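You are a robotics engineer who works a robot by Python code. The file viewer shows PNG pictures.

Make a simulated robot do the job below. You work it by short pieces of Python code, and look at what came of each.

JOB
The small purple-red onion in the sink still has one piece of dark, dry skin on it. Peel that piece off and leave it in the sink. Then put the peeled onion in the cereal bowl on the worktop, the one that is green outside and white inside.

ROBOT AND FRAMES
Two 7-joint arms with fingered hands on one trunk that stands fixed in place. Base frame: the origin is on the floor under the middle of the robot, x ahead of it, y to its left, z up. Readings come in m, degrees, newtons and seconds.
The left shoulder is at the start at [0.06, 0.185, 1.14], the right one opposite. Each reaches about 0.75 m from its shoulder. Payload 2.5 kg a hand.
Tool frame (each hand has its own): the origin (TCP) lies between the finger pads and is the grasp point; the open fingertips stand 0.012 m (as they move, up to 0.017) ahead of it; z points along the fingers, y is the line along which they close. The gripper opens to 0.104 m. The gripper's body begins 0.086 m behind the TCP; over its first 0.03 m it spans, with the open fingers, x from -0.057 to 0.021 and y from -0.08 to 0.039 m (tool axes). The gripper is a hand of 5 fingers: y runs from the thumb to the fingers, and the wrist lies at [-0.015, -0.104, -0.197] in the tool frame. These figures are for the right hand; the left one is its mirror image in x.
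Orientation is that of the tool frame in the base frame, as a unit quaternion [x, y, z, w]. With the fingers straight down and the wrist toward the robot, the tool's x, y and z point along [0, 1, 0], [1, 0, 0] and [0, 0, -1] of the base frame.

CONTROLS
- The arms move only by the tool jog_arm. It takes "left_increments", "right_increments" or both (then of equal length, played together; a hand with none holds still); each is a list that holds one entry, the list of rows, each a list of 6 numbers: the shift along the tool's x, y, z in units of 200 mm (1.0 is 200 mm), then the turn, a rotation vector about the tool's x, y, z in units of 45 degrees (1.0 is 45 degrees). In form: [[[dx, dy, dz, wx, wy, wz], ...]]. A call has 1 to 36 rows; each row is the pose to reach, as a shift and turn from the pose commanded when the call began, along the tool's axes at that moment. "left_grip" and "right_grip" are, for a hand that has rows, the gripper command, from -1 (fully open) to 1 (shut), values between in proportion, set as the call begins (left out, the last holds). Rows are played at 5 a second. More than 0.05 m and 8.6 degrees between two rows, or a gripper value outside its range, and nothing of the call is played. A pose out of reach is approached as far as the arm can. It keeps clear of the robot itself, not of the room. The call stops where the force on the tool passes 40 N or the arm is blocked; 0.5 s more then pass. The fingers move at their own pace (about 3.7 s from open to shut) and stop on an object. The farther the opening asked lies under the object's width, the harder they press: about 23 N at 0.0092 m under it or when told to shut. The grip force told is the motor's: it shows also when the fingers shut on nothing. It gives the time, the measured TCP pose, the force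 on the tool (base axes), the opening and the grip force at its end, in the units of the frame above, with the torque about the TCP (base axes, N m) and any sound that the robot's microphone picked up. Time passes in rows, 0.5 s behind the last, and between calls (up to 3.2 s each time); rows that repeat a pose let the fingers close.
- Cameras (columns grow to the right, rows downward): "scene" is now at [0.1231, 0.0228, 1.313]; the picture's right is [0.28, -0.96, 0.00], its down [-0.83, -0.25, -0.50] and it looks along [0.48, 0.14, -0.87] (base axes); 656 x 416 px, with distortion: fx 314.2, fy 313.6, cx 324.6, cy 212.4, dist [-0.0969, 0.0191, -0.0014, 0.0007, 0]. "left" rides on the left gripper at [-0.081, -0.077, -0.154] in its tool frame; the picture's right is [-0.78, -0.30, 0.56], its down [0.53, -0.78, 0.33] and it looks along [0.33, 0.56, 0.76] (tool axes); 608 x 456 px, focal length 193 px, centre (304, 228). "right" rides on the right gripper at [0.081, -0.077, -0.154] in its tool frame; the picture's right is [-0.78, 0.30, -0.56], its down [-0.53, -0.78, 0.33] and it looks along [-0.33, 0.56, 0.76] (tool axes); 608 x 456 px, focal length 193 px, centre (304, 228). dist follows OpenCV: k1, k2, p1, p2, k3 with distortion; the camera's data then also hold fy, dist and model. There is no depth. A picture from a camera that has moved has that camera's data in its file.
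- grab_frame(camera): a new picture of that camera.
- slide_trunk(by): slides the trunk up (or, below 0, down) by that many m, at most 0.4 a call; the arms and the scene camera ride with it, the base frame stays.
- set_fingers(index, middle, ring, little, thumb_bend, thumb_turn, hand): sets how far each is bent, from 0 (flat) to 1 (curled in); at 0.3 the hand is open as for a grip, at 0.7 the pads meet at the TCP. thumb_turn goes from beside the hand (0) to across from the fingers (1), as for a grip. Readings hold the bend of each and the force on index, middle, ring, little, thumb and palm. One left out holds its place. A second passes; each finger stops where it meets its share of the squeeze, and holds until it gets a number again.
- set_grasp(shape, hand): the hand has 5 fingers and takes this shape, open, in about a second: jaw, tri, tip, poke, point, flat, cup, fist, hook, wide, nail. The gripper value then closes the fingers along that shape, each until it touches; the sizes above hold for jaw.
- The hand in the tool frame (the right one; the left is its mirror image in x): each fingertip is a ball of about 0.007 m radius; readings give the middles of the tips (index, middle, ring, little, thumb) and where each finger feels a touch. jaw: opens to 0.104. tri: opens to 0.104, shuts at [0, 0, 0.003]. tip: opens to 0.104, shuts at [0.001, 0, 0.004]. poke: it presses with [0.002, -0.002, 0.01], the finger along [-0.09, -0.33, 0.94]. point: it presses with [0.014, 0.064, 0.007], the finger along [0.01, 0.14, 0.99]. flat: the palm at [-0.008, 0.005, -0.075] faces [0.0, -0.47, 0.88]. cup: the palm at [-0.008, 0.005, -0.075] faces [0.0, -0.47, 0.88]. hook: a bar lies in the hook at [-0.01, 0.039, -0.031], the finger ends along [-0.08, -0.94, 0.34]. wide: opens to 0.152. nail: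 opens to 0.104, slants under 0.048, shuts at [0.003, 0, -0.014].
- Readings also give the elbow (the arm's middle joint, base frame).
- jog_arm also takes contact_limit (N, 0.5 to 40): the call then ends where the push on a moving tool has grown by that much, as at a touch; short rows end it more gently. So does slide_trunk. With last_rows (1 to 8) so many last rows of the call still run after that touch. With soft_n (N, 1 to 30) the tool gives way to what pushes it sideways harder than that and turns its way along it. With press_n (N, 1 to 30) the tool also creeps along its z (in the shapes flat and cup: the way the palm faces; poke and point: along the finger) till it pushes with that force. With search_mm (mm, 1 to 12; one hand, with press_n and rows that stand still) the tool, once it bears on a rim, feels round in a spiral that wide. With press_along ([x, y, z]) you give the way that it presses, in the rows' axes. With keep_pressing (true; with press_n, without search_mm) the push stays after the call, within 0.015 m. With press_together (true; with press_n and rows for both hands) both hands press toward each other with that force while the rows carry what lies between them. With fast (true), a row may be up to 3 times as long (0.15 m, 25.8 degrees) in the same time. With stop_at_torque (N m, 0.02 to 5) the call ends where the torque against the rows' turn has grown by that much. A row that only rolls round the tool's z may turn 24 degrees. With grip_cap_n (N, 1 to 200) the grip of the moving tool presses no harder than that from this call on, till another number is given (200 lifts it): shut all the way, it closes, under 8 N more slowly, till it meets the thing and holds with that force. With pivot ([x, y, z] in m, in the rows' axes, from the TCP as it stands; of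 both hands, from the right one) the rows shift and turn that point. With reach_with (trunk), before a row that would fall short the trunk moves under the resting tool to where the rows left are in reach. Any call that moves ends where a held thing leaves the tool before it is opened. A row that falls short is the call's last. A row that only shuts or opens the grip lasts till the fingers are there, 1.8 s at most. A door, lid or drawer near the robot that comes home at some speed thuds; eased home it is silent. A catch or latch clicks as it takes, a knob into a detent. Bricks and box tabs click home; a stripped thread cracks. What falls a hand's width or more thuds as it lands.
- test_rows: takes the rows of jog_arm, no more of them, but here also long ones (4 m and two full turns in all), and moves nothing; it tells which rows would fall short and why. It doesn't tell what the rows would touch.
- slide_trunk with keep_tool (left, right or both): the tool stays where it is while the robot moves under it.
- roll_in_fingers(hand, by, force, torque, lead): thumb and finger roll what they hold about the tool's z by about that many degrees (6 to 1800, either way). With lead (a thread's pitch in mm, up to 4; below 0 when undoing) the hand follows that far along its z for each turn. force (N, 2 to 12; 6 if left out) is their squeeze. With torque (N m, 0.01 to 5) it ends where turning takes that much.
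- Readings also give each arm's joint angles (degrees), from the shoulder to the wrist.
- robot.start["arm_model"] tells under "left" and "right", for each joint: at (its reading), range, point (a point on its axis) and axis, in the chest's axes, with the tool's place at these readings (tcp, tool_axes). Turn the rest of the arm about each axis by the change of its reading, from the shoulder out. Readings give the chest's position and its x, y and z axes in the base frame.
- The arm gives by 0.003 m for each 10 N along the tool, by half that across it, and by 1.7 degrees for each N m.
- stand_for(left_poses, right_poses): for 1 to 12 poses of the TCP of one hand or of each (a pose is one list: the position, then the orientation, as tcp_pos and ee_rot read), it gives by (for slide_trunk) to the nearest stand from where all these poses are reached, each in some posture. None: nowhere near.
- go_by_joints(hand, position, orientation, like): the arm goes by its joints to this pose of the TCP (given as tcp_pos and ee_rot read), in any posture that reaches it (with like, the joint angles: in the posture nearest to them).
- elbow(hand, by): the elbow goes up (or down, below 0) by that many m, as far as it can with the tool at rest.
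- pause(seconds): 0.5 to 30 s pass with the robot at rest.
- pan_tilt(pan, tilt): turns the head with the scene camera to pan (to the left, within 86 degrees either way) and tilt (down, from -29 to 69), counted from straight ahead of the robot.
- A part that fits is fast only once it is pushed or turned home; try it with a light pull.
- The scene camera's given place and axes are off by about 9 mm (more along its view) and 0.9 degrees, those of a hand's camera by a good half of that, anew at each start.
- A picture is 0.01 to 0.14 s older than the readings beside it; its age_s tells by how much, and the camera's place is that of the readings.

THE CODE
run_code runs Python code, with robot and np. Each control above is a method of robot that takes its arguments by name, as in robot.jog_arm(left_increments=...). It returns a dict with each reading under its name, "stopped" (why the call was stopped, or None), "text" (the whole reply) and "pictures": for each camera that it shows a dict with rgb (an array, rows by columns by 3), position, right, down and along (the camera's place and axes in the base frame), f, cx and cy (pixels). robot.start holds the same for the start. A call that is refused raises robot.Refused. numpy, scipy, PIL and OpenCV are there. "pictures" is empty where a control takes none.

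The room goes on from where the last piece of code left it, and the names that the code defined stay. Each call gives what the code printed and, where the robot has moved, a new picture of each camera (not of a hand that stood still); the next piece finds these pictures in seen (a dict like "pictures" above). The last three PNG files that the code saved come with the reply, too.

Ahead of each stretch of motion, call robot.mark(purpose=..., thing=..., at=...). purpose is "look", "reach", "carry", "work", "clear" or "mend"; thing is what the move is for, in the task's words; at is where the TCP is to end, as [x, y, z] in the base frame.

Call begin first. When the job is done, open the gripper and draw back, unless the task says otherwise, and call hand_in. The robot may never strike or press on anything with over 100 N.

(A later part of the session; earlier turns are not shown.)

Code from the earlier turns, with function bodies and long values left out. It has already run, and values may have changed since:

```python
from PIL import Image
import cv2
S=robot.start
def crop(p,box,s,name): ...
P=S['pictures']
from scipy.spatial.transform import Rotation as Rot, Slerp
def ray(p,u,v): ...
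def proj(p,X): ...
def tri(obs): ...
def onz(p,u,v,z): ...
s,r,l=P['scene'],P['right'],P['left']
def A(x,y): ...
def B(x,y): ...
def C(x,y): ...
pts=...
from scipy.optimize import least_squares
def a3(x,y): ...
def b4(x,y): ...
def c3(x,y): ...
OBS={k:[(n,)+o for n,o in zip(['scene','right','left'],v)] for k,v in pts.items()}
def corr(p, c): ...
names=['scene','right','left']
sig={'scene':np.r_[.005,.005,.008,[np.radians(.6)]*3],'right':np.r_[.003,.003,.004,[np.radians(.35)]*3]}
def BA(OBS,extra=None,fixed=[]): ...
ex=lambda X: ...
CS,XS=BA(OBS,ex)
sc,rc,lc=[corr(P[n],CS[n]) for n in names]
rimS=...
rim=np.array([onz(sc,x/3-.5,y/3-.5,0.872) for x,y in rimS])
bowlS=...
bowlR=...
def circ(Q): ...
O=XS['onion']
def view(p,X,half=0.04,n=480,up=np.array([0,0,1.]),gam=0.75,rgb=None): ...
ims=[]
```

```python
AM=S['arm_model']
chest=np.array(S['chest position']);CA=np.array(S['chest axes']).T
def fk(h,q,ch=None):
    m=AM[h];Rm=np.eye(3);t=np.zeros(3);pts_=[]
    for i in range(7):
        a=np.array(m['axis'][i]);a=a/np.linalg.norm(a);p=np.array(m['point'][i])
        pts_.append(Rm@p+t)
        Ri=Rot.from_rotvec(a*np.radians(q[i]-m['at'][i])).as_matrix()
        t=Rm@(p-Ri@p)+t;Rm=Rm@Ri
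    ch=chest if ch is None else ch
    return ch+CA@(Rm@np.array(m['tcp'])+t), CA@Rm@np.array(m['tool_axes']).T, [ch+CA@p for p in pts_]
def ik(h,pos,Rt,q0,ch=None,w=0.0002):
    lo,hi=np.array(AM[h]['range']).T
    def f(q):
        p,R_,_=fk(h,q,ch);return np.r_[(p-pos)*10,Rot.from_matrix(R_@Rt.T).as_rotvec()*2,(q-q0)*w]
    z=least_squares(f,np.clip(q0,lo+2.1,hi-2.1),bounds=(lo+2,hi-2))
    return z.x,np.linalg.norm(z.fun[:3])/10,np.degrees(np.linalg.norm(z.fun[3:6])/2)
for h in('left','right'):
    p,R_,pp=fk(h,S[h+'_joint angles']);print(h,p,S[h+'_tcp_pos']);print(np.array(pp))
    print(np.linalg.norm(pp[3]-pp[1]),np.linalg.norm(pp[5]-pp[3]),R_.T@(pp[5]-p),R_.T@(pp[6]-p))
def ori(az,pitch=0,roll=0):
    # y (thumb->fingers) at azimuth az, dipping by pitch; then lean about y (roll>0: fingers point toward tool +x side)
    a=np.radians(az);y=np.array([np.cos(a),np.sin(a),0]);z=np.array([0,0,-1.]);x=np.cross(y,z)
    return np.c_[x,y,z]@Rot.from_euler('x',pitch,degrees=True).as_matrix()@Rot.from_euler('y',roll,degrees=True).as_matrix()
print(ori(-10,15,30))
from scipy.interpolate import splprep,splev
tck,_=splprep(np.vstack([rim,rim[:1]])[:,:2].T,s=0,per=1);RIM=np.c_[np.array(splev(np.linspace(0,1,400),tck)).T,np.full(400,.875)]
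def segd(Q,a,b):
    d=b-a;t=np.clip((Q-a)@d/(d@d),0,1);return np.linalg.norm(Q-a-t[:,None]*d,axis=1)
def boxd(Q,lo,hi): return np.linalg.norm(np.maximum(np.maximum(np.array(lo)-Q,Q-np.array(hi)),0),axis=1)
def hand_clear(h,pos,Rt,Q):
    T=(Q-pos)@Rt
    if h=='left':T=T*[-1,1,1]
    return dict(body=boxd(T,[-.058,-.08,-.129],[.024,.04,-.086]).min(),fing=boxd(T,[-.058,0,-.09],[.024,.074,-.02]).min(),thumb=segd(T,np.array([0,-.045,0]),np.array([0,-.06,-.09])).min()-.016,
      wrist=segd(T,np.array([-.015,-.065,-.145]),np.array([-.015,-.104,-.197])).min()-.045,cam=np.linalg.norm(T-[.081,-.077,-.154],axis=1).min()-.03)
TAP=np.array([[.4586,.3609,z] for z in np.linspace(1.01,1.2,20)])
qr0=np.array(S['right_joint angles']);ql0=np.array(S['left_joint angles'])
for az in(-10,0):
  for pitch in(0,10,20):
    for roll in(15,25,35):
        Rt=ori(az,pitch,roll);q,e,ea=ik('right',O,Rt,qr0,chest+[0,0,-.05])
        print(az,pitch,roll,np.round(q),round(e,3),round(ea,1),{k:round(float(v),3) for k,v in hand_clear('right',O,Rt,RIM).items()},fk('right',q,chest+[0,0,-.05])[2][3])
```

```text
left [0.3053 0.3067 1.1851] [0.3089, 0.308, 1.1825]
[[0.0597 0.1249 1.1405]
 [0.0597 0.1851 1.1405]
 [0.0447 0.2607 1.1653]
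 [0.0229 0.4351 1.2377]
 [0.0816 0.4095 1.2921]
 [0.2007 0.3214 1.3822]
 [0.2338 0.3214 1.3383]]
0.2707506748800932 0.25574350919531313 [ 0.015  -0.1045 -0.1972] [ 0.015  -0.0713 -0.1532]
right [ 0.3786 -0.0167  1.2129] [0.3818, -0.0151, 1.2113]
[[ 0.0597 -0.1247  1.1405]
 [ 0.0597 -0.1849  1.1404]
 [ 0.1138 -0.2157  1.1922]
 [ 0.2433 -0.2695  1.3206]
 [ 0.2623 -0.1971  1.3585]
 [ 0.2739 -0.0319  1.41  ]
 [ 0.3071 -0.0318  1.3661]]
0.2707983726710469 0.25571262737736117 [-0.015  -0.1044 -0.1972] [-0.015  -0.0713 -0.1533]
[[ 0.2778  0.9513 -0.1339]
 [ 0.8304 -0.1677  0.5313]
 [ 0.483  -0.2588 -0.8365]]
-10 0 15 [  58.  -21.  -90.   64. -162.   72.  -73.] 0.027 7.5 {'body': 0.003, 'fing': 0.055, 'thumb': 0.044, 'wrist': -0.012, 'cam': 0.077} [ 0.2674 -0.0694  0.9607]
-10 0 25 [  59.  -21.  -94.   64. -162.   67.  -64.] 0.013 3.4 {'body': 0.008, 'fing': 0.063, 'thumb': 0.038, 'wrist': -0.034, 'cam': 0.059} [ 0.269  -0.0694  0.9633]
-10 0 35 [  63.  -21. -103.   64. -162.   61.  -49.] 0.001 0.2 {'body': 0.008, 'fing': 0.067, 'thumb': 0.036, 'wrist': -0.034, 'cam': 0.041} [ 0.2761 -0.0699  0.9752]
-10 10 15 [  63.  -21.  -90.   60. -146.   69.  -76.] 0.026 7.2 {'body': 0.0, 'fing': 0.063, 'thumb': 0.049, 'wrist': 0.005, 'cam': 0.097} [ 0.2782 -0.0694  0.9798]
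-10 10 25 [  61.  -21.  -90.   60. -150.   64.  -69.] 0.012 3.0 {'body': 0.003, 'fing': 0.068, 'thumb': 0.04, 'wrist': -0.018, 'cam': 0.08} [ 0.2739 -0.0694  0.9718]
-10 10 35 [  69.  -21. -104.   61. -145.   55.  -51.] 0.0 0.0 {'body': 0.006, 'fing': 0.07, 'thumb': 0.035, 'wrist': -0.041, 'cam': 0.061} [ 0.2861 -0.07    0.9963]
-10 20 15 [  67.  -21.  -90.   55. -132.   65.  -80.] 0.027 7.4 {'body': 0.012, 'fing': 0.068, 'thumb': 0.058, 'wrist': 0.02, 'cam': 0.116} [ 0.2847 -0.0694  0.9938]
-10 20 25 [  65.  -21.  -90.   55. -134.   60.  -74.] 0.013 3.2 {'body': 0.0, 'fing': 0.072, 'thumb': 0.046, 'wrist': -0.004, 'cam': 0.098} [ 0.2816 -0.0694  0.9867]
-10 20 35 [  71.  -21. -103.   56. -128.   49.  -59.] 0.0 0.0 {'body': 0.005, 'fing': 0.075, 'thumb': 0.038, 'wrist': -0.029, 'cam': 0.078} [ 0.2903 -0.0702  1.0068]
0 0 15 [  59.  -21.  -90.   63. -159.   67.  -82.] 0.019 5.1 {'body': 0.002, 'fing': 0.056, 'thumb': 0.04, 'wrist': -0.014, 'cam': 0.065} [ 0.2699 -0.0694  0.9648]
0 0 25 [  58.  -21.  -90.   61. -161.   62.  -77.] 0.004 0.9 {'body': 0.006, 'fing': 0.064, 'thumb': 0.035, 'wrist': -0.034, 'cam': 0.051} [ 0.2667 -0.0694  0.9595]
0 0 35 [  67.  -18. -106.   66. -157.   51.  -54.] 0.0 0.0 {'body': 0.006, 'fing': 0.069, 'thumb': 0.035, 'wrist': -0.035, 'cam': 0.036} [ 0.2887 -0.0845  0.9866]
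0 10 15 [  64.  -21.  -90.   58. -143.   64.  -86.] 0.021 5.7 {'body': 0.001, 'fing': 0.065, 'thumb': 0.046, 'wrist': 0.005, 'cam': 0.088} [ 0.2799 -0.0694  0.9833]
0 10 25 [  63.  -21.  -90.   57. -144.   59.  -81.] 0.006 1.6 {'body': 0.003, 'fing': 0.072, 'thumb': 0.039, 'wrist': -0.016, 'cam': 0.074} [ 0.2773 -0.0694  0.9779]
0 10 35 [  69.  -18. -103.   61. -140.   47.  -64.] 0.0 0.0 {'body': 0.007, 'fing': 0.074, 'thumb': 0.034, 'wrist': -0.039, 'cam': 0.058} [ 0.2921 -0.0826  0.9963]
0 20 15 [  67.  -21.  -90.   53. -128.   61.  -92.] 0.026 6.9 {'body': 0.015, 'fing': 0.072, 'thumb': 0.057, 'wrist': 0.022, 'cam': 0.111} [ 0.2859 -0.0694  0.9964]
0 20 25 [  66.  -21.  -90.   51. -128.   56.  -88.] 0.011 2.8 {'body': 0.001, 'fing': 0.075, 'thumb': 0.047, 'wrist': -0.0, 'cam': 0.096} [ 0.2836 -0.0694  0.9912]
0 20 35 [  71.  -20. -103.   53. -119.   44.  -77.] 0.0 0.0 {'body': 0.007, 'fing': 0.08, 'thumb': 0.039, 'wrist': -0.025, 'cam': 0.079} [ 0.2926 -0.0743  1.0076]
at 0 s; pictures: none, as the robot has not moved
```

```python
from scipy.interpolate import CubicSpline, PchipInterpolator
ST=dict(S)
def upd(o):
    for k,v in o.items():
        if k!='pictures':ST[k]=v
    return o
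def pose(h): return np.array(ST[h+'_tcp_pos']),Rot.from_quat(ST[h+'_ee_rot']).as_matrix()
def path(h,wps,n=None,step=0.03,astep=7,start=None):
    p0,R0=pose(h) if start is None else start
    Ps=np.array([p0]+[w[0] for w in wps]);Rs=Rot.from_matrix([R0]+[w[1] for w in wps])
    d=np.maximum(np.linalg.norm(np.diff(Ps,axis=0),axis=1)/step,np.degrees((Rs[:-1].inv()*Rs[1:]).magnitude())/astep)+1e-6
    t=np.r_[0,np.cumsum(d)]
    if n is None:n=max(2,int(np.ceil(t[-1]*1.2)))
    v=np.minimum(1,np.minimum(np.arange(n)+1,n-np.arange(n))/max(1,min(3,n/5)));u=np.clip(np.cumsum(v)/v.sum()*t[-1],0,t[-1])
    return list(zip(PchipInterpolator(t,Ps)(u),Slerp(t,Rs)(u).as_matrix()))
def rows(h,pl):
    p0,R0=pose(h)
    return [[list(map(float,np.r_[R0.T@(p-p0)/.2,Rot.from_matrix(R0.T@R_).as_rotvec()/np.radians(45)])) for p,R_ in pl]]
def show(o,hs=('left','right')):
    print('stopped',o['stopped'],'t',o['time'])
    for h in hs:
        for k in('tcp_pos','ee_rot','contact_force','torque','grip_width','grasp_force','bend','finger forces','fingertips','joint angles','elbow'):
            print(' ',h,k,o.get(h+'_'+k))
    for k in o:
        if k not in S: print(k,o[k])
def sim(h,pl,q=None,ch=None,every=1):
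    q=np.array(ST[h+'_joint angles']) if q is None else q;ch=np.array(ST['chest position']) if ch is None else ch
    for i,(p,R_) in enumerate(pl):
        q,e,ea=ik(h,p,R_,q,ch)
        if i%every==0 or i==len(pl)-1: print(i,p,np.round(q),round(e,3),'rim',{k:round(float(v),3) for k,v in hand_clear(h,p,R_,RIM).items() if v<.04},'tap',{k:round(float(v),3) for k,v in hand_clear(h,p,R_,TAP).items() if v<.05},fk(h,q,ch)[2][3])
    return q
RG=ori(-12,8,0)
pl=path('left',[(np.array([.345,.283,1.0]),ori(-10,4,0)),(np.array([.395,.282,.865]),RG)])
q=sim('left',pl);sim('left',[(O,RG)],q)
print(robot.test_rows(left_increments=rows('left',pl))['text'])
```

```text
0 [0.31   0.306  1.1728] [ 31. 109.  16. 118. 112. -89.  31.] 0.0 rim {} tap {} [0.0275 0.4386 1.2301]
1 [0.3125 0.3021 1.1536] [ 33. 105.  13. 121. 109. -89.  32.] 0.0 rim {} tap {} [0.0343 0.4442 1.215 ]
2 [0.3167 0.2971 1.1267] [ 37.  99.   8. 125. 104. -91.  34.] 0.0 rim {} tap {} [0.0477 0.4511 1.1896]
3 [0.3216 0.2925 1.1001] [ 45. 101.  -7. 129. 102. -84.  33.] 0.0 rim {} tap {} [0.0396 0.4508 1.1884]
4 [0.3271 0.2886 1.0735] [ 47. 103. -16. 131. 100. -77.  32.] 0.0 rim {} tap {} [0.0336 0.4497 1.1914]
5 [0.3331 0.2856 1.0471] [ 46. 103. -22. 133.  97. -72.  31.] 0.0 rim {} tap {'fing': 0.049} [0.034  0.4498 1.1914]
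6 [0.3396 0.2837 1.0209] [ 44. 102. -26. 133.  92. -67.  31.] 0.0 rim {} tap {'fing': 0.045} [0.0387 0.4507 1.1885]
7 [0.3464 0.2829 0.9948] [ 41. 101. -30. 133.  88. -64.  31.] 0.0 rim {} tap {'fing': 0.042} [0.0464 0.4523 1.1823]
8 [0.3541 0.2826 0.9689] [ 38.  98. -33. 132.  82. -62.  31.] 0.0 rim {} tap {'fing': 0.039} [0.0578 0.4542 1.1703]
9 [0.3629 0.2824 0.9431] [ 36.  93. -35. 130.  77. -61.  32.] 0.0 rim {} tap {'body': 0.046, 'fing': 0.037} [0.0704 0.4553 1.1538]
10 [0.3726 0.2822 0.9175] [ 34.  89. -37. 127.  72. -61.  31.] 0.0 rim {} tap {'body': 0.039, 'fing': 0.037} [0.0829 0.4548 1.1345]
11 [0.3831 0.282  0.8921] [ 32.  84. -39. 124.  68. -61.  30.] 0.0 rim {} tap {'body': 0.035, 'fing': 0.049} [0.0949 0.4522 1.1139]
12 [0.391 0.282 0.874] [ 32.  80. -40. 121.  65. -61.  29.] 0.0 rim {} tap {'body': 0.035} [0.1031 0.4492 1.0993]
13 [0.395 0.282 0.865] [ 32.  79. -41. 119.  64. -61.  28.] 0.0 rim {} tap {'body': 0.039} [0.1071 0.4472 1.0921]
0 [0.4175 0.284  0.758 ] [ 26.  66. -48. 103.  52. -50.  24.] 0.0 rim {'cam': 0.017} tap {} [0.1255 0.4252 1.034 ]
every row is in reach
left fingertips at the last pose, as now bent (base frame): [[0.449, 0.264, 0.856], [0.453, 0.281, 0.855], [0.458, 0.297, 0.858], [0.461, 0.312, 0.878], [0.337, 0.294, 0.873]]
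at 0 s; pictures: scene
```

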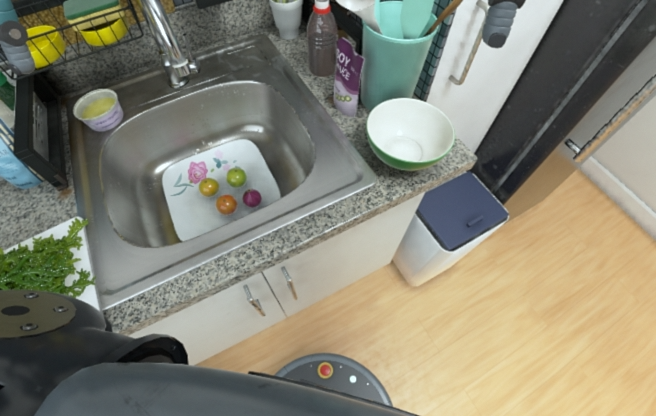

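```python
def gv(w): return float(np.clip(1-2*w/0.104,-1,1))
robot.mark(purpose='reach',thing='the purple-red onion',at=[0.4175,0.284,0.76])
o=upd(robot.set_grasp(shape='tri',hand='left'))
pl=path('left',[(np.array([.345,.283,1.0]),ori(-10,4,0)),(np.array([.398,.282,.85]),RG)])
o=upd(robot.jog_arm(left_increments=rows('left',pl),left_grip=gv(.062)));show(o,['left'])
print(o['chest position'])
P1=o['pictures'];print(P1.keys())
l1=corr(P1['left'],CS['left'])
Image.fromarray(view(l1,O,half=.07,n=980)['rgb']).save('a.png')
```

```text
stopped None t 4.3
  left tcp_pos [0.399, 0.2816, 0.8521]
  left ee_rot [0.775, 0.629, -0.043, -0.052]
  left contact_force [0.2, 0.4, -1.1]
  left torque [0.0, -0.01, -0.01]
  left grip_width 0.062
  left grasp_force 0.1
  left bend [0.46, 0.46, 0.95, 0.96, 0.46, 1.0]
  left finger forces [0.1, 0.0, 0.0, 0.0, 0.0, 0.0]
  left fingertips [[-0.009, 0.0378, 0.0034], [0.0086, 0.0379, 0.0042], [0.0252, -0.007, -0.0548], [0.0361, -0.0079, -0.0623], [0.0003, -0.0394, 0.0028]]
  left joint angles [31.4, 78.0, -43.1, 118.8, 61.6, -59.0, 29.2]
  left elbow [0.1069, 0.4443, 1.0879]
left joints allow a turn about the tool's z of [180.0, -140.0]
[0.0028, 0.0009, 1.1394]
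dict_keys([])
Traceback (most recent call last):
  File "code8", line 9, in <module>
    l1=corr(P1['left'],CS['left'])
            ~~^^^^^^^^
KeyError: 'left'
at 4 s; pictures: scene, left
```

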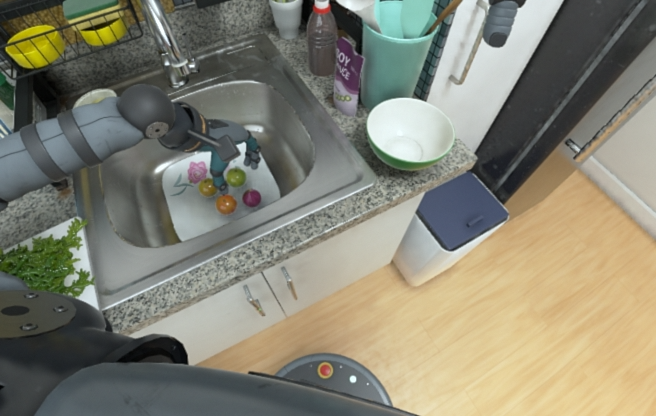

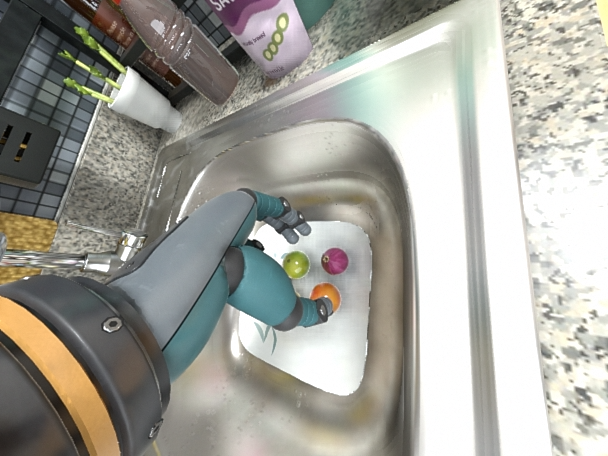

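```python
P1=dict(seen)
l1=corr(P1['left'],CS['left'])
def avg(n_,k=4):
    fr=[robot.grab_frame(camera=n_)['pictures'][n_] for i in range(k)];p=dict(fr[-1]);p['rgb']=np.mean([f['rgb'].astype(float) for f in fr],0).round().astype(np.uint8);return p
L1=avg('left');l1=corr(L1,CS['left'])
Image.fromarray(view(l1,O,half=.04,n=800,gam=1)['rgb']).save('a.png')
crop(L1,(260,190,380,330),8,'b.png')
crop(P1['scene'],(100,60,300,230),5,'c.png')
```

```text
at 4 s; pictures: a.png, b.png, c.png
```

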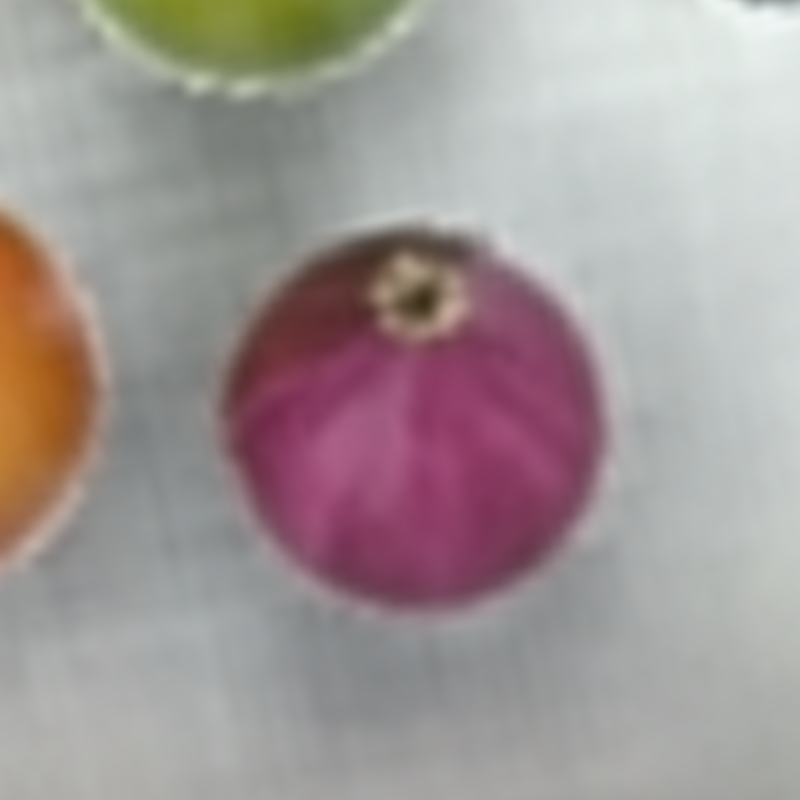

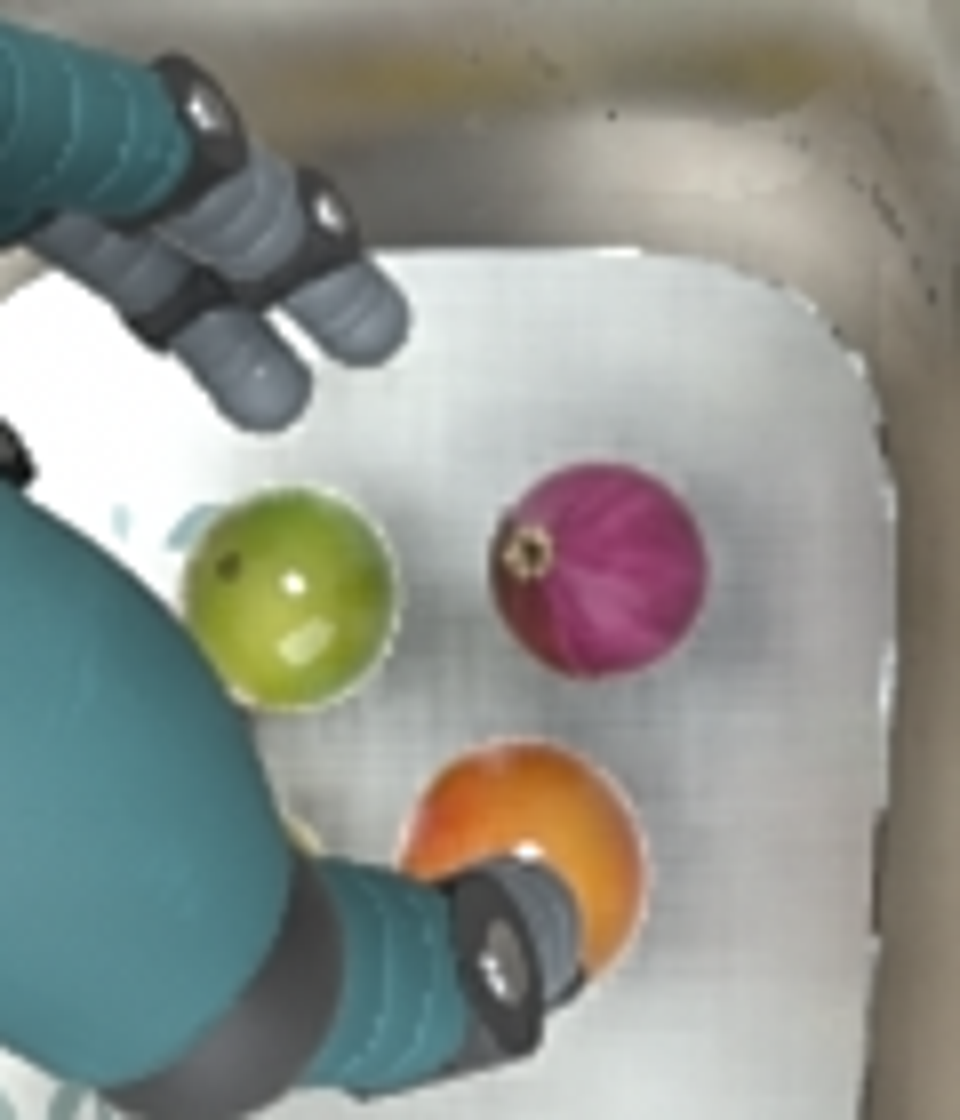

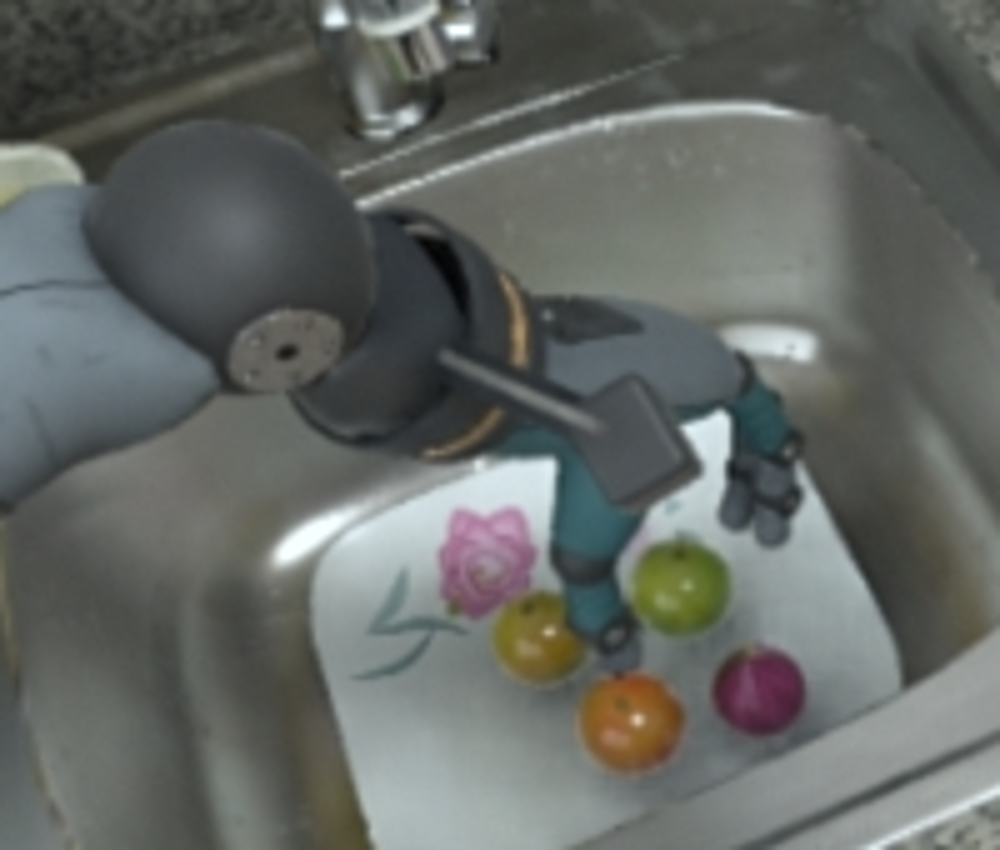

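```python
def d8(x,y):return ('left',L1,260+x/8-.5,190+y/8-.5)
OBS['onion'].append(d8(599,571));OBS['green'].append(d8(290,598));OBS['tip'].append(d8(528,551));OBS['orange'].append(d8(523,863))
pL,RL=pose('left');ft=np.array(ST['left_fingertips'])
FIX=[d8(360,316)+(pL+RL@ft[0],1.0),d8(262,382)+(pL+RL@ft[1],1.0),('scene',P1['scene'],100+771/5-.5,60+529/5-.5,pL+RL@ft[0],.8),('scene',P1['scene'],100+736/5-.5,60+513/5-.5,pL+RL@ft[1],.8)]
CS,XS=BA(OBS,ex,FIX)
for n_,p,u,v,X,sg in FIX: print(n_,proj(corr(p,CS[n_]),X)-[u,v])
O=XS['onion'];l1=corr(L1,CS['left'])
for k,w in(('onion',217),('green',216),('orange',245)):print(k,w/8/193.1*np.linalg.norm(XS[k]-l1['position'])*((XS[k]-l1['position'])@l1['along']/np.linalg.norm(XS[k]-l1['position']))**1.5)
vc=view(l1,O,half=.03,n=800,gam=.8);im2=vc['rgb'].copy()
for az in range(0,360,30):
    pl=[proj(vc,O+np.array([.019*np.cos(e)*np.cos(np.radians(az)),.019*np.cos(e)*np.sin(np.radians(az)),.021*np.sin(e)])) for e in np.linspace(0,1.4,10)]
    cv2.polylines(im2,[np.int32(pl)],False,(255,255,255),1);cv2.putText(im2,str(az),tuple(np.int32(pl[0]).tolist()),0,0.6,(0,0,255),1)
Image.fromarray(im2).save('a.png')
```

```text
onion [0.4201 0.2881 0.7394] [[-0.0, 0.1], [-0.1, -0.0], [0.0, 0.0], [-0.0, -0.1]]
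green [0.4593 0.3436 0.7425] [[-0.1, 0.0], [-0.0, 0.1], [-0.1, -0.0], [0.0, -0.1]]
yellow [0.4182 0.3942 0.7393] [[-0.0, -0.0], [0.0, 0.1], [-0.1, -0.0]]
orange [0.3879 0.3339 0.741 ] [[0.1, -0.0], [0.3, 0.0], [0.0, -0.1], [-0.2, 0.4]]
tip [0.4212 0.2882 0.7687] [[-0.0, -0.1], [-0.0, -0.0], [-0.2, 0.1], [0.1, -0.0]]
rose [0.4527 0.4512 0.7216] [[0.1, 0.1], [-0.1, -0.1], [0.1, -0.2]]
leaf [0.4784 0.4249 0.7152] [[0.2, 0.0], [-0.1, -0.1], [0.0, 0.0]]
teal [0.4961 0.4159 0.7181] [[0.2, 0.3], [-0.2, -0.2], [0.1, -0.4]]
sinkFR [0.4507 0.0363 0.8604] [[0.3, -0.4], [0.1, 0.2], [-0.1, 0.8]]
sinkBR [0.8353 0.4144 0.8596] [[-0.8, -0.4], [0.2, 1.1], [-0.5, -0.2]]
sinkFL [0.107  0.37   0.8604] [[-0.1, 0.1], [0.0, -0.1]]
ctrFR [ 0.5614 -0.1333  0.8621] [[-0.1, 0.6], [-0.2, -1.2], [0.1, -0.3]]
btop [0.7259 0.2208 1.0161] [[-0.2, 0.6], [-0.8, -0.4]]
redcap [0.9196 0.2685 1.1245] [[0.1, -0.2], [0.3, 0.1]]
gcap [0.8694 0.2224 1.0752] [[0.0, -0.1], [0.1, 0.1]]
sp1 [0.7207 0.1602 1.1377] [[0.2, -0.5], [0.6, 0.3]]
sp2 [0.7715 0.1224 1.1275] [[-0.1, 0.1], [-0.1, -0.1]]
soy2 [0.5926 0.1057 0.9971] [[-0.1, 0.1], [0.0, 0.1], [-0.1, -0.2]]
estop [0.1632 0.0432 0.2391] [[0.2, 0.0], [-0.3, -0.1], [-0.0, -0.0]]
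wb [ 0.1634 -0.0448  0.2302] [[-0.2, -0.0], [0.2, -0.0], [0.0, 0.1]]
rust [0.6323 0.1742 0.8608] [[0.0, -0.1], [-0.1, 0.2], [-0.1, -0.1]]
rust2 [0.2635 0.5783 0.8599] [[0.2, -0.3], [0.0, 0.4]]
scene [-0.0017  0.0048 -0.001 ] [ 0.0742 -0.7499 -0.4136]
right [0.0005 0.0019 0.0042] [-0.4971  0.0649 -0.3643]
left [-0.0004  0.0025 -0.001 ] [ 0.1103 -0.465   0.1102]
left [ 0.004  -0.1127]
left [0.3552 0.3094]
scene [0.0487 0.0467]
scene [-0.2721  0.0771]
onion 0.04046834978163641
green 0.044707831247799625
orange 0.043714168857593376
at 4 s; pictures: a.png
```

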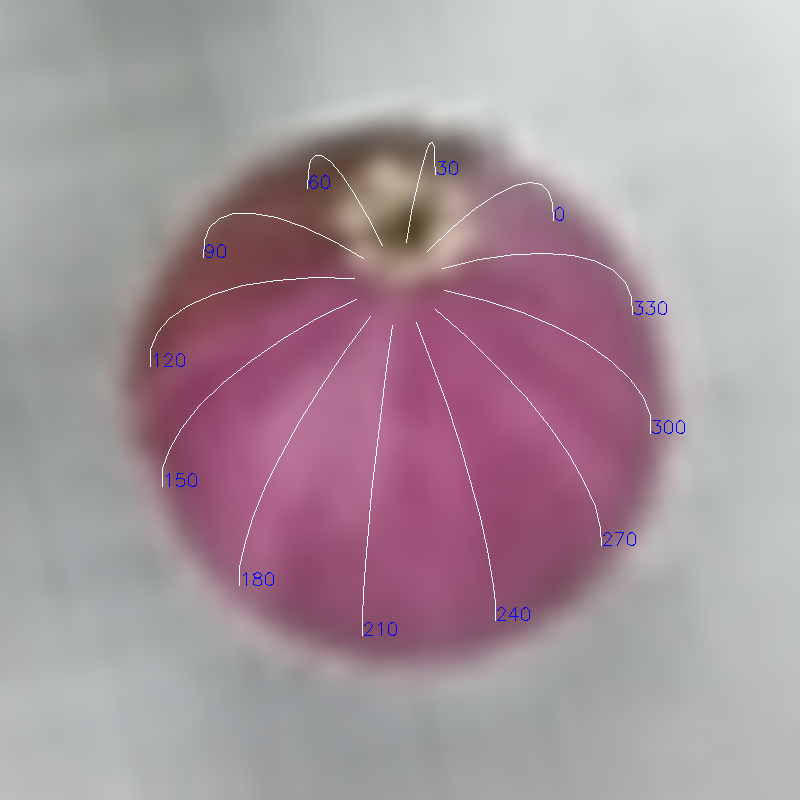

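```python
sc=corr(P['scene'],CS['scene'])
rim=np.array([onz(sc,x/3-.5,y/3-.5,0.858) for x,y in rimS])
tck,_=splprep(np.vstack([rim,rim[:1]])[:,:2].T,s=0,per=1);RIM=np.c_[np.array(splev(np.linspace(0,1,400),tck)).T,np.full(400,.86)]
RG=ori(-19,7,0)
print(hand_clear('left',O,RG,RIM))
pl=path('left',[(O+[0,0,.042],RG)],n=5)
o=upd(robot.jog_arm(left_increments=rows('left',pl),left_grip=gv(.051)));show(o,['left'])
L2=avg('left');l2=corr(L2,CS['left'])
crop(L2,(240,190,360,330),8,'b.png')
for k in('onion','tip','green','orange'):print(k,(proj(l2,XS[k])+.5-[240,190])*8)
```

```text
{'body': np.float64(0.05850609353588089), 'fing': np.float64(0.07341373280220842), 'thumb': np.float64(0.07497375868197992), 'wrist': np.float64(0.06162096956365698), 'cam': np.float64(0.013233648014978922)}
stopped None t 6.4
  left tcp_pos [0.4197, 0.2895, 0.7831]
  left ee_rot [0.813, 0.579, -0.035, -0.051]
  left contact_force [-0.5, 0.6, -0.2]
  left torque [-0.01, 0.02, 0.01]
  left grip_width 0.0508
  left grasp_force 0.1
  left bend [0.5, 0.5, 0.95, 0.96, 0.5, 1.0]
  left finger forces [0.1, 0.0, 0.1, 0.0, 0.1, 0.0]
  left fingertips [[-0.0089, 0.0334, 0.0043], [0.0078, 0.0328, 0.0042], [0.0252, -0.007, -0.0548], [0.0361, -0.0079, -0.0623], [-0.0007, -0.0333, 0.0032]]
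  left joint angles [27.8, 70.2, -47.1, 105.0, 60.9, -48.9, 13.7]
  left elbow [0.1222, 0.4343, 1.0536]
left joints allow a turn about the tool's z of [150.0, -170.0]
onion [697.1235 590.9839]
tip [594.042  566.5758]
green [315.9356 676.686 ]
orange [636.3675 999.9573]
at 6 s; pictures: scene, left, b.png
```

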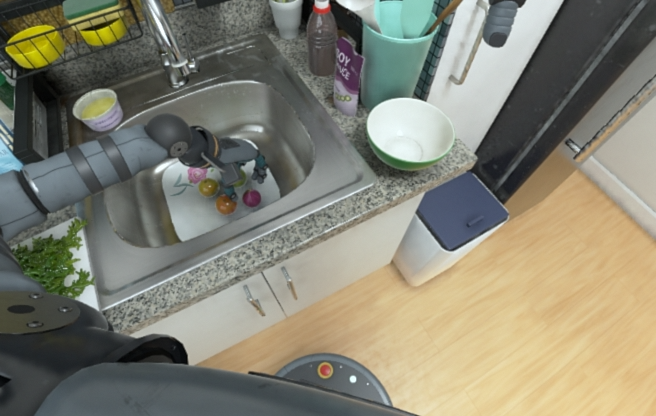

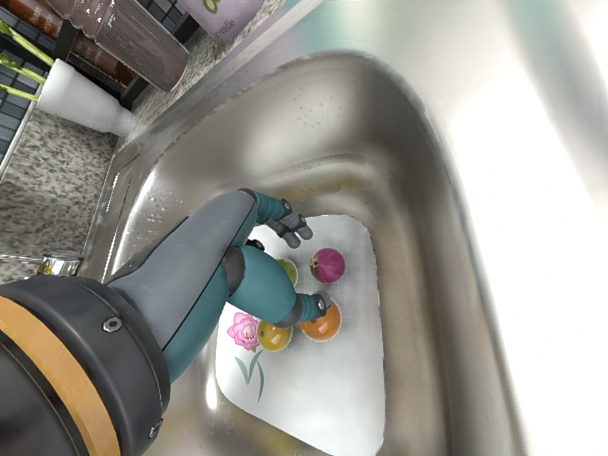

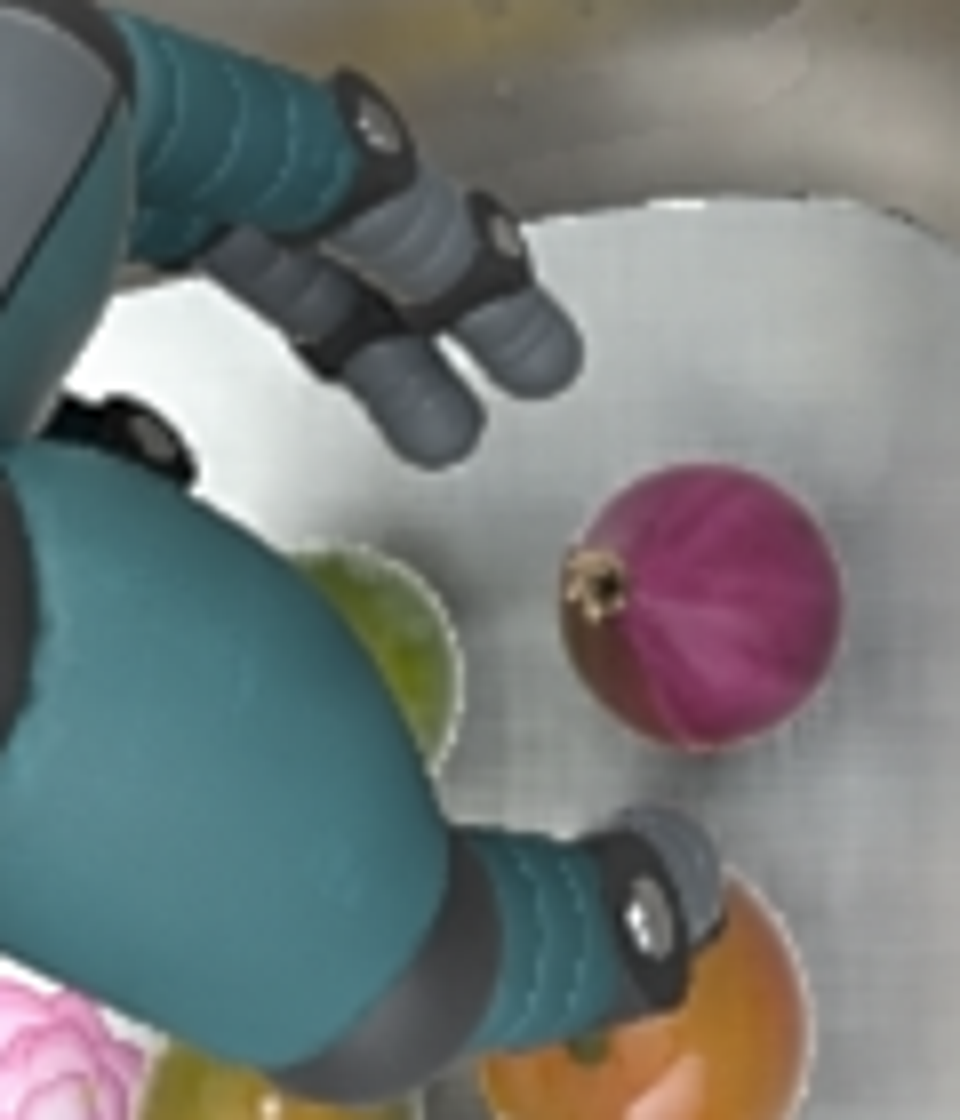

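```python
pL,RL=pose('left');ft=np.array(ST['left_fingertips'])
print([(proj(l2,pL+RL@f)+.5-[240,190])*8 for f in ft])
print('cam in tool',RL.T@(L2['position']-pL),RL.T@L2['right'],RL.T@L2['down'],RL.T@L2['along'])
def sphere_fit(p,uv,Rad):
    D=np.array([ray(p,u,v)[1] for u,v in uv]);a=np.linalg.lstsq(D,np.ones(len(D)),rcond=None)[0];c=1/np.linalg.norm(a)
    return p['position']+a*c*Rad/np.sqrt(1-c*c),np.sqrt(1-c*c)
uv=[(240+x/8-.5,190+y/8-.5) for x,y in[(705,464),(842,606),(700,748),(560,606),(802,505),(800,706),(603,505),(600,706)]]
X,sa=sphere_fit(l2,uv,.0202);print(X,RL.T@(X-pL))
X=onz(l2,240+701/8-.5,190+606/8-.5,O[2]);print(X,RL.T@(X-pL),sa*np.linalg.norm(X-l2['position']))
O2=X
print(onz(l2,320.5,320.5,XS['orange'][2]))
```

```text
[array([531.921 , 328.3992]), array([438.1961, 396.633 ]), array([ 46.7068, 643.3851]), array([-90.389, 691.341]), array([649.1635, 836.761 ])]
cam in tool [-0.08   -0.077  -0.1534] [-0.7757 -0.296   0.5573] [ 0.5353 -0.7764  0.3327] [0.3342 0.5565 0.7606]
[0.4193 0.2896 0.7378] [-0.0002  0.0052  0.045 ]
[0.4182 0.2893 0.7394] [-0.0008  0.0041  0.0435] 0.020035962797223913
[0.3825 0.3368 0.741 ]
at 6 s; pictures: none, as the robot has not moved
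```

```python
X=onz(l2,240+705/8-.5,190+594/8-.5,O[2]);print(X)
pl=path('left',[(X+[0,0,.0015],RL)],n=5)
o=upd(robot.jog_arm(left_increments=rows('left',pl),contact_limit=4));show(o,['left'])
L3=avg('left');l3=corr(L3,CS['left'])
crop(L3,(240,190,360,330),8,'b.png')
```

```text
[0.4189 0.2876 0.7394]
stopped None t 8.5
  left tcp_pos [0.4169, 0.2869, 0.738]
  left ee_rot [0.813, 0.579, -0.036, -0.051]
  left contact_force [0.8, 0.4, -0.1]
  left torque [0.0, 0.01, 0.02]
  left grip_width 0.0508
  left grasp_force 0.1
  left bend [0.5, 0.5, 0.95, 0.96, 0.5, 1.0]
  left finger forces [0.0, 0.0, 0.0, 0.0, 0.0, 0.1]
  left fingertips [[-0.0089, 0.0334, 0.0043], [0.0078, 0.0328, 0.0042], [0.0252, -0.007, -0.0548], [0.0361, -0.0079, -0.0623], [-0.0007, -0.0333, 0.0032]]
  left joint angles [24.6, 65.6, -49.1, 99.4, 56.3, -43.8, 13.1]
  left elbow [0.1247, 0.4253, 1.0329]
left joints allow a turn about the tool's z of [100.0, -180.0]
at 9 s; pictures: scene, left, b.png
```

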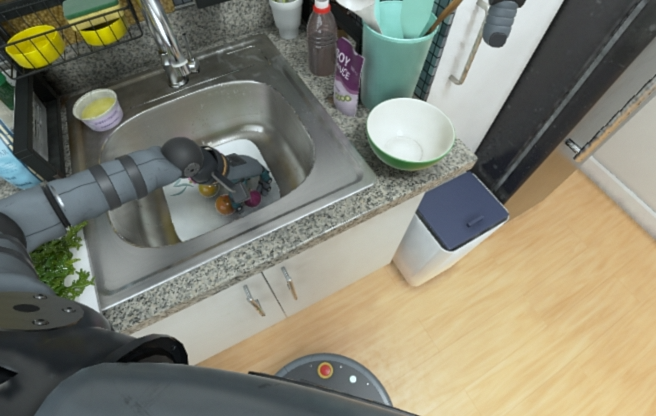

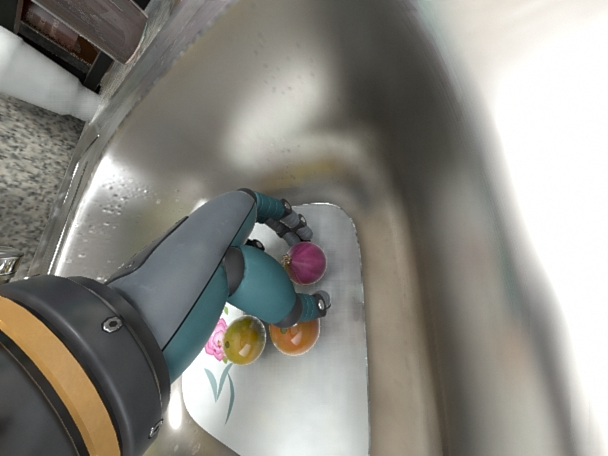

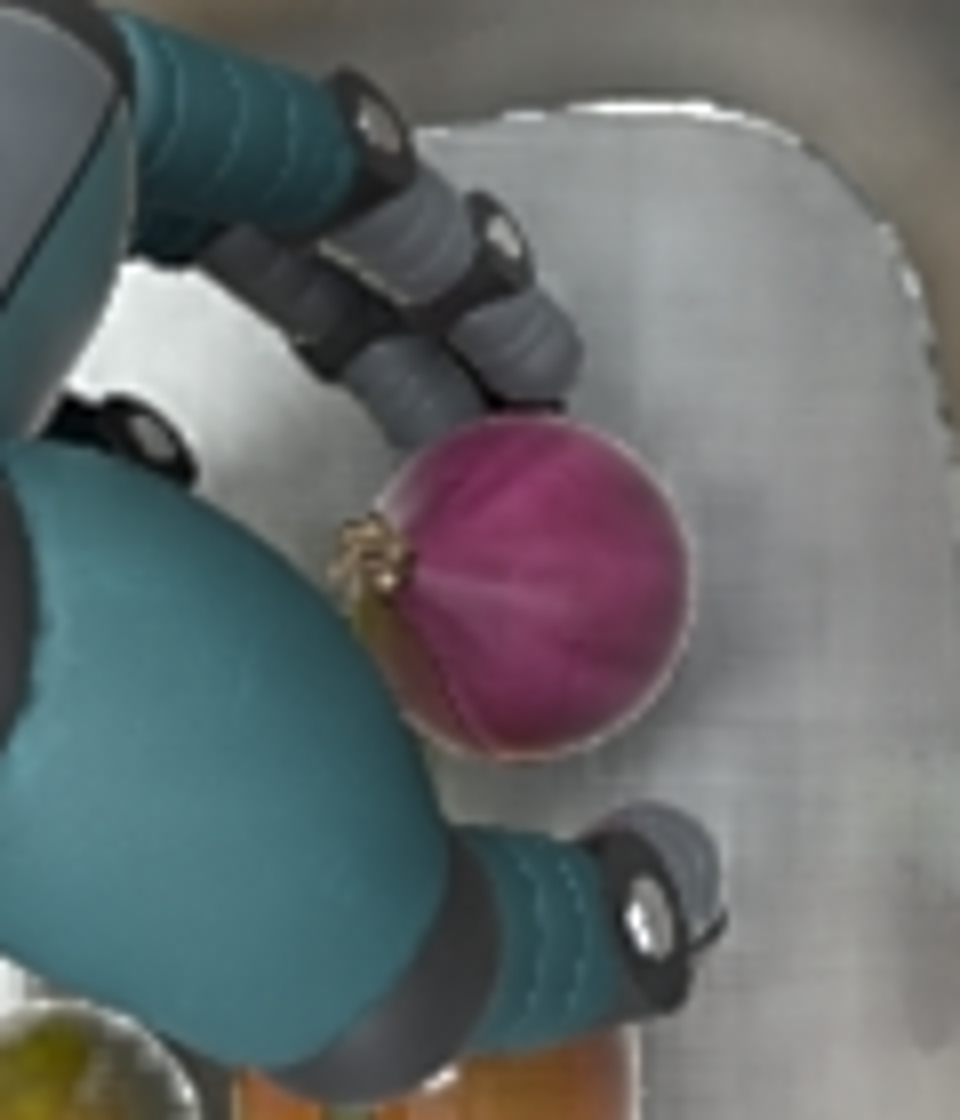

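```python
rw=[.001/.2,.001/.2,-.002/.2,0,0,0]
o=upd(robot.jog_arm(left_increments=[[rw]*5],left_grip=1,grip_cap_n=14));show(o,['left']);print(o['text'])
L4=avg('left')
crop(L4,(240,190,360,330),8,'b.png')
```

```text
stopped None t 10.0
  left tcp_pos [0.4186, 0.2865, 0.7399]
  left ee_rot [0.813, 0.579, -0.035, -0.052]
  left contact_force [0.4, 0.8, 0.5]
  left torque [-0.01, 0.02, 0.02]
  left grip_width 0.0328
  left grasp_force 9.7
  left bend [0.59, 0.58, 0.98, 0.99, 0.56, 1.0]
  left finger forces [4.4, 4.1, 0.0, 0.0, 9.1, 0.0]
  left fingertips [[-0.009, 0.0206, 0.0048], [0.0085, 0.0219, 0.0034], [0.0252, -0.0077, -0.0591], [0.0355, -0.0077, -0.0641], [0.0004, -0.0257, 0.0027]]
  left joint angles [24.8, 65.7, -49.0, 99.4, 56.7, -44.1, 12.9]
  left elbow [0.1251, 0.4242, 1.0309]
left_mean force [0.18, 0.18, 0.08]
left_touch [[-0.0065, 0.0172, 0.003], [0.0077, 0.0178, 0.0016], None, None, [0.0001, -0.0201, 0.0035]]
right_mean force [0.02, 0.13, -0.19]
left joints allow a turn about the tool's z of [100.0, -180.0]
time: 10.0
left_tcp_pos: [0.4186, 0.2865, 0.7399]
left_ee_rot: [0.813, 0.579, -0.035, -0.052]
left_contact_force: [0.4, 0.8, 0.5]
left_mean force: [0.18, 0.18, 0.08]
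left_torque: [-0.01, 0.02, 0.02]
left_grip_width: 0.0328
left_grasp_force: 9.7
left_shape: tri
left_bend: [0.59, 0.58, 0.98, 0.99, 0.56, 1.0]
left_finger forces: [4.4, 4.1, 0.0, 0.0, 9.1, 0.0]
left_fingertips: [[-0.009, 0.0206, 0.0048], [0.0085, 0.0219, 0.0034], [0.0252, -0.0077, -0.0591], [0.0355, -0.0077, -0.0641], [0.0004, -0.0257, 0.0027]]
left_touch: [[-0.0065, 0.0172, 0.003], [0.0077, 0.0178, 0.0016], -, -, [0.0001, -0.0201, 0.0035]]
left_joint angles: [24.8, 65.7, -49.0, 99.4, 56.7, -44.1, 12.9]
left_elbow: [0.1251, 0.4242, 1.0309]
right_tcp_pos: [0.3819, -0.0151, 1.2112]
right_ee_rot: [0.707, 0.707, -0.001, 0.0]
right_contact_force: [0.8, 1.7, -0.1]
right_mean force: [0.02, 0.13, -0.19]
right_torque: [0.0, 0.02, 0.03]
right_grip_width: 0.1033
right_grasp_force: 0.0
right_shape: jaw
right_bend: [0.3, 0.3, 0.3, 0.3, 0.3, 0.97]
right_finger forces: [0.1, 0.0, 0.1, 0.1, 0.1, 0.1]
right_fingertips: [[0.006, 0.0586, 0.0027], [-0.0115, 0.0588, 0.0047], [-0.0281, 0.0589, -0.0001], [-0.0419, 0.057, -0.0191], [-0.0004, -0.0584, 0.0023]]
right_joint angles: [133.8, 22.3, -80.2, 97.3, -82.1, 101.5, -103.7]
right_elbow: [0.243, -0.2678, 1.3163]
left joints allow a turn about the tool's z of: [100.0, -180.0]
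trunk travel left (down, up): [-0.695, 0.155]
chest position: [0.0029, 0.0009, 1.1394]
chest axes: [[1.0, 0.0, -0.0031], [0.0, 1.0, -0.0014], [0.0031, 0.0014, 1.0]]
head pan, tilt: [16.6, 60.0]
at 10 s; pictures: scene, left, b.png
```

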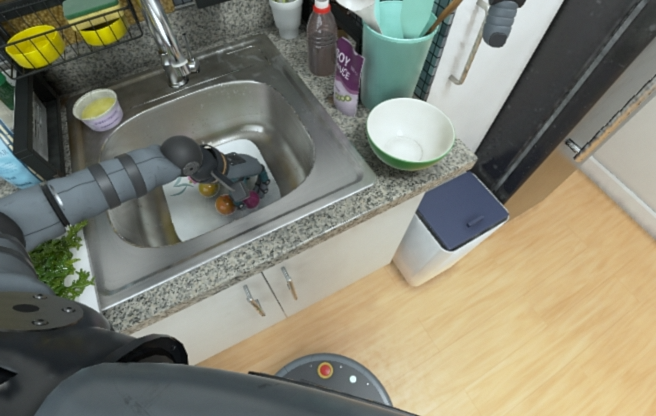

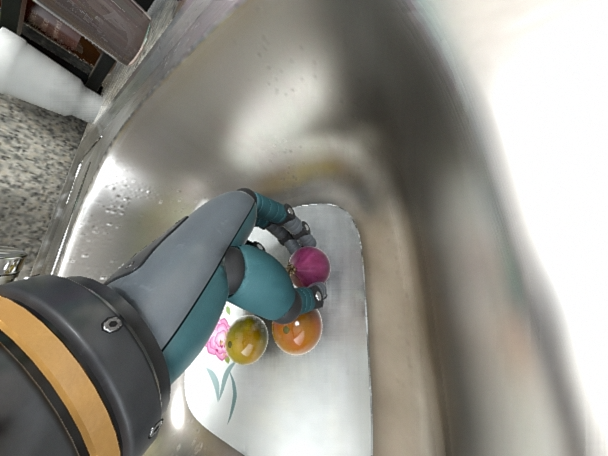

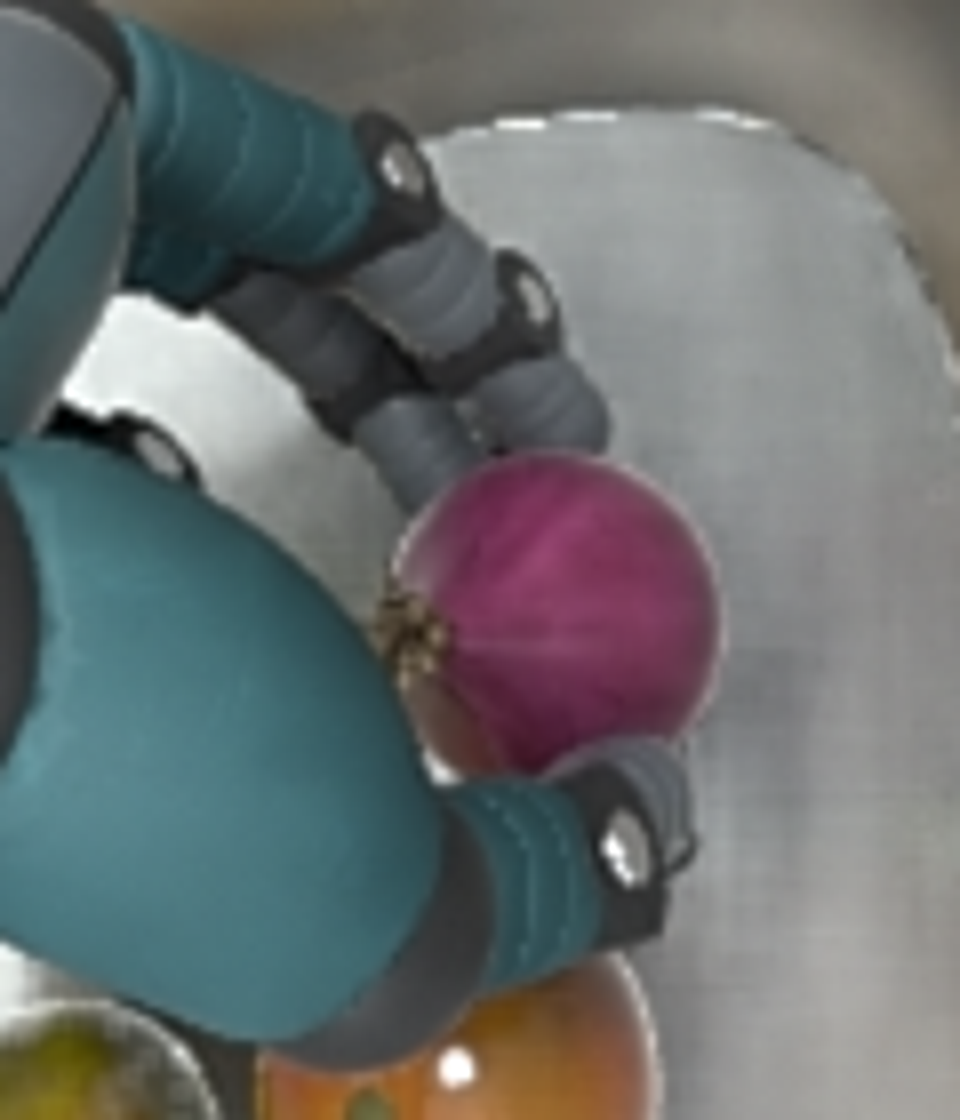

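```python
HA=np.array([0,.6047,.7964])
def hori(az,dip,roll):
    # hand axis at azimuth az, dipping by dip, rolled about itself
    return ori(az,dip-52.8,0)@Rot.from_rotvec(HA*np.radians(roll)).as_matrix()
rc=corr(P['right'],CS['right']);lc=corr(P['left'],CS['left'])
sp=tri([(rc,55/4,405/4),(lc,240+208/3,40+567/3),(sc,545/3,222/3)])[0];print(sp)
TAP=np.array([[sp[0],sp[1],z] for z in np.linspace(sp[2]-.012,1.2,20)])
print(hori(-19,45.8,0)-RG, hori(-19,59.8,0)-RG)
```

```text
[0.4621 0.3667 1.0064]
[[ 0.      0.      0.2305]
 [ 0.      0.     -0.0794]
 [ 0.      0.2437  0.    ]] [[0. 0. 0.]
 [0. 0. 0.]
 [0. 0. 0.]]
at 10 s; pictures: none, as the robot has not moved
```

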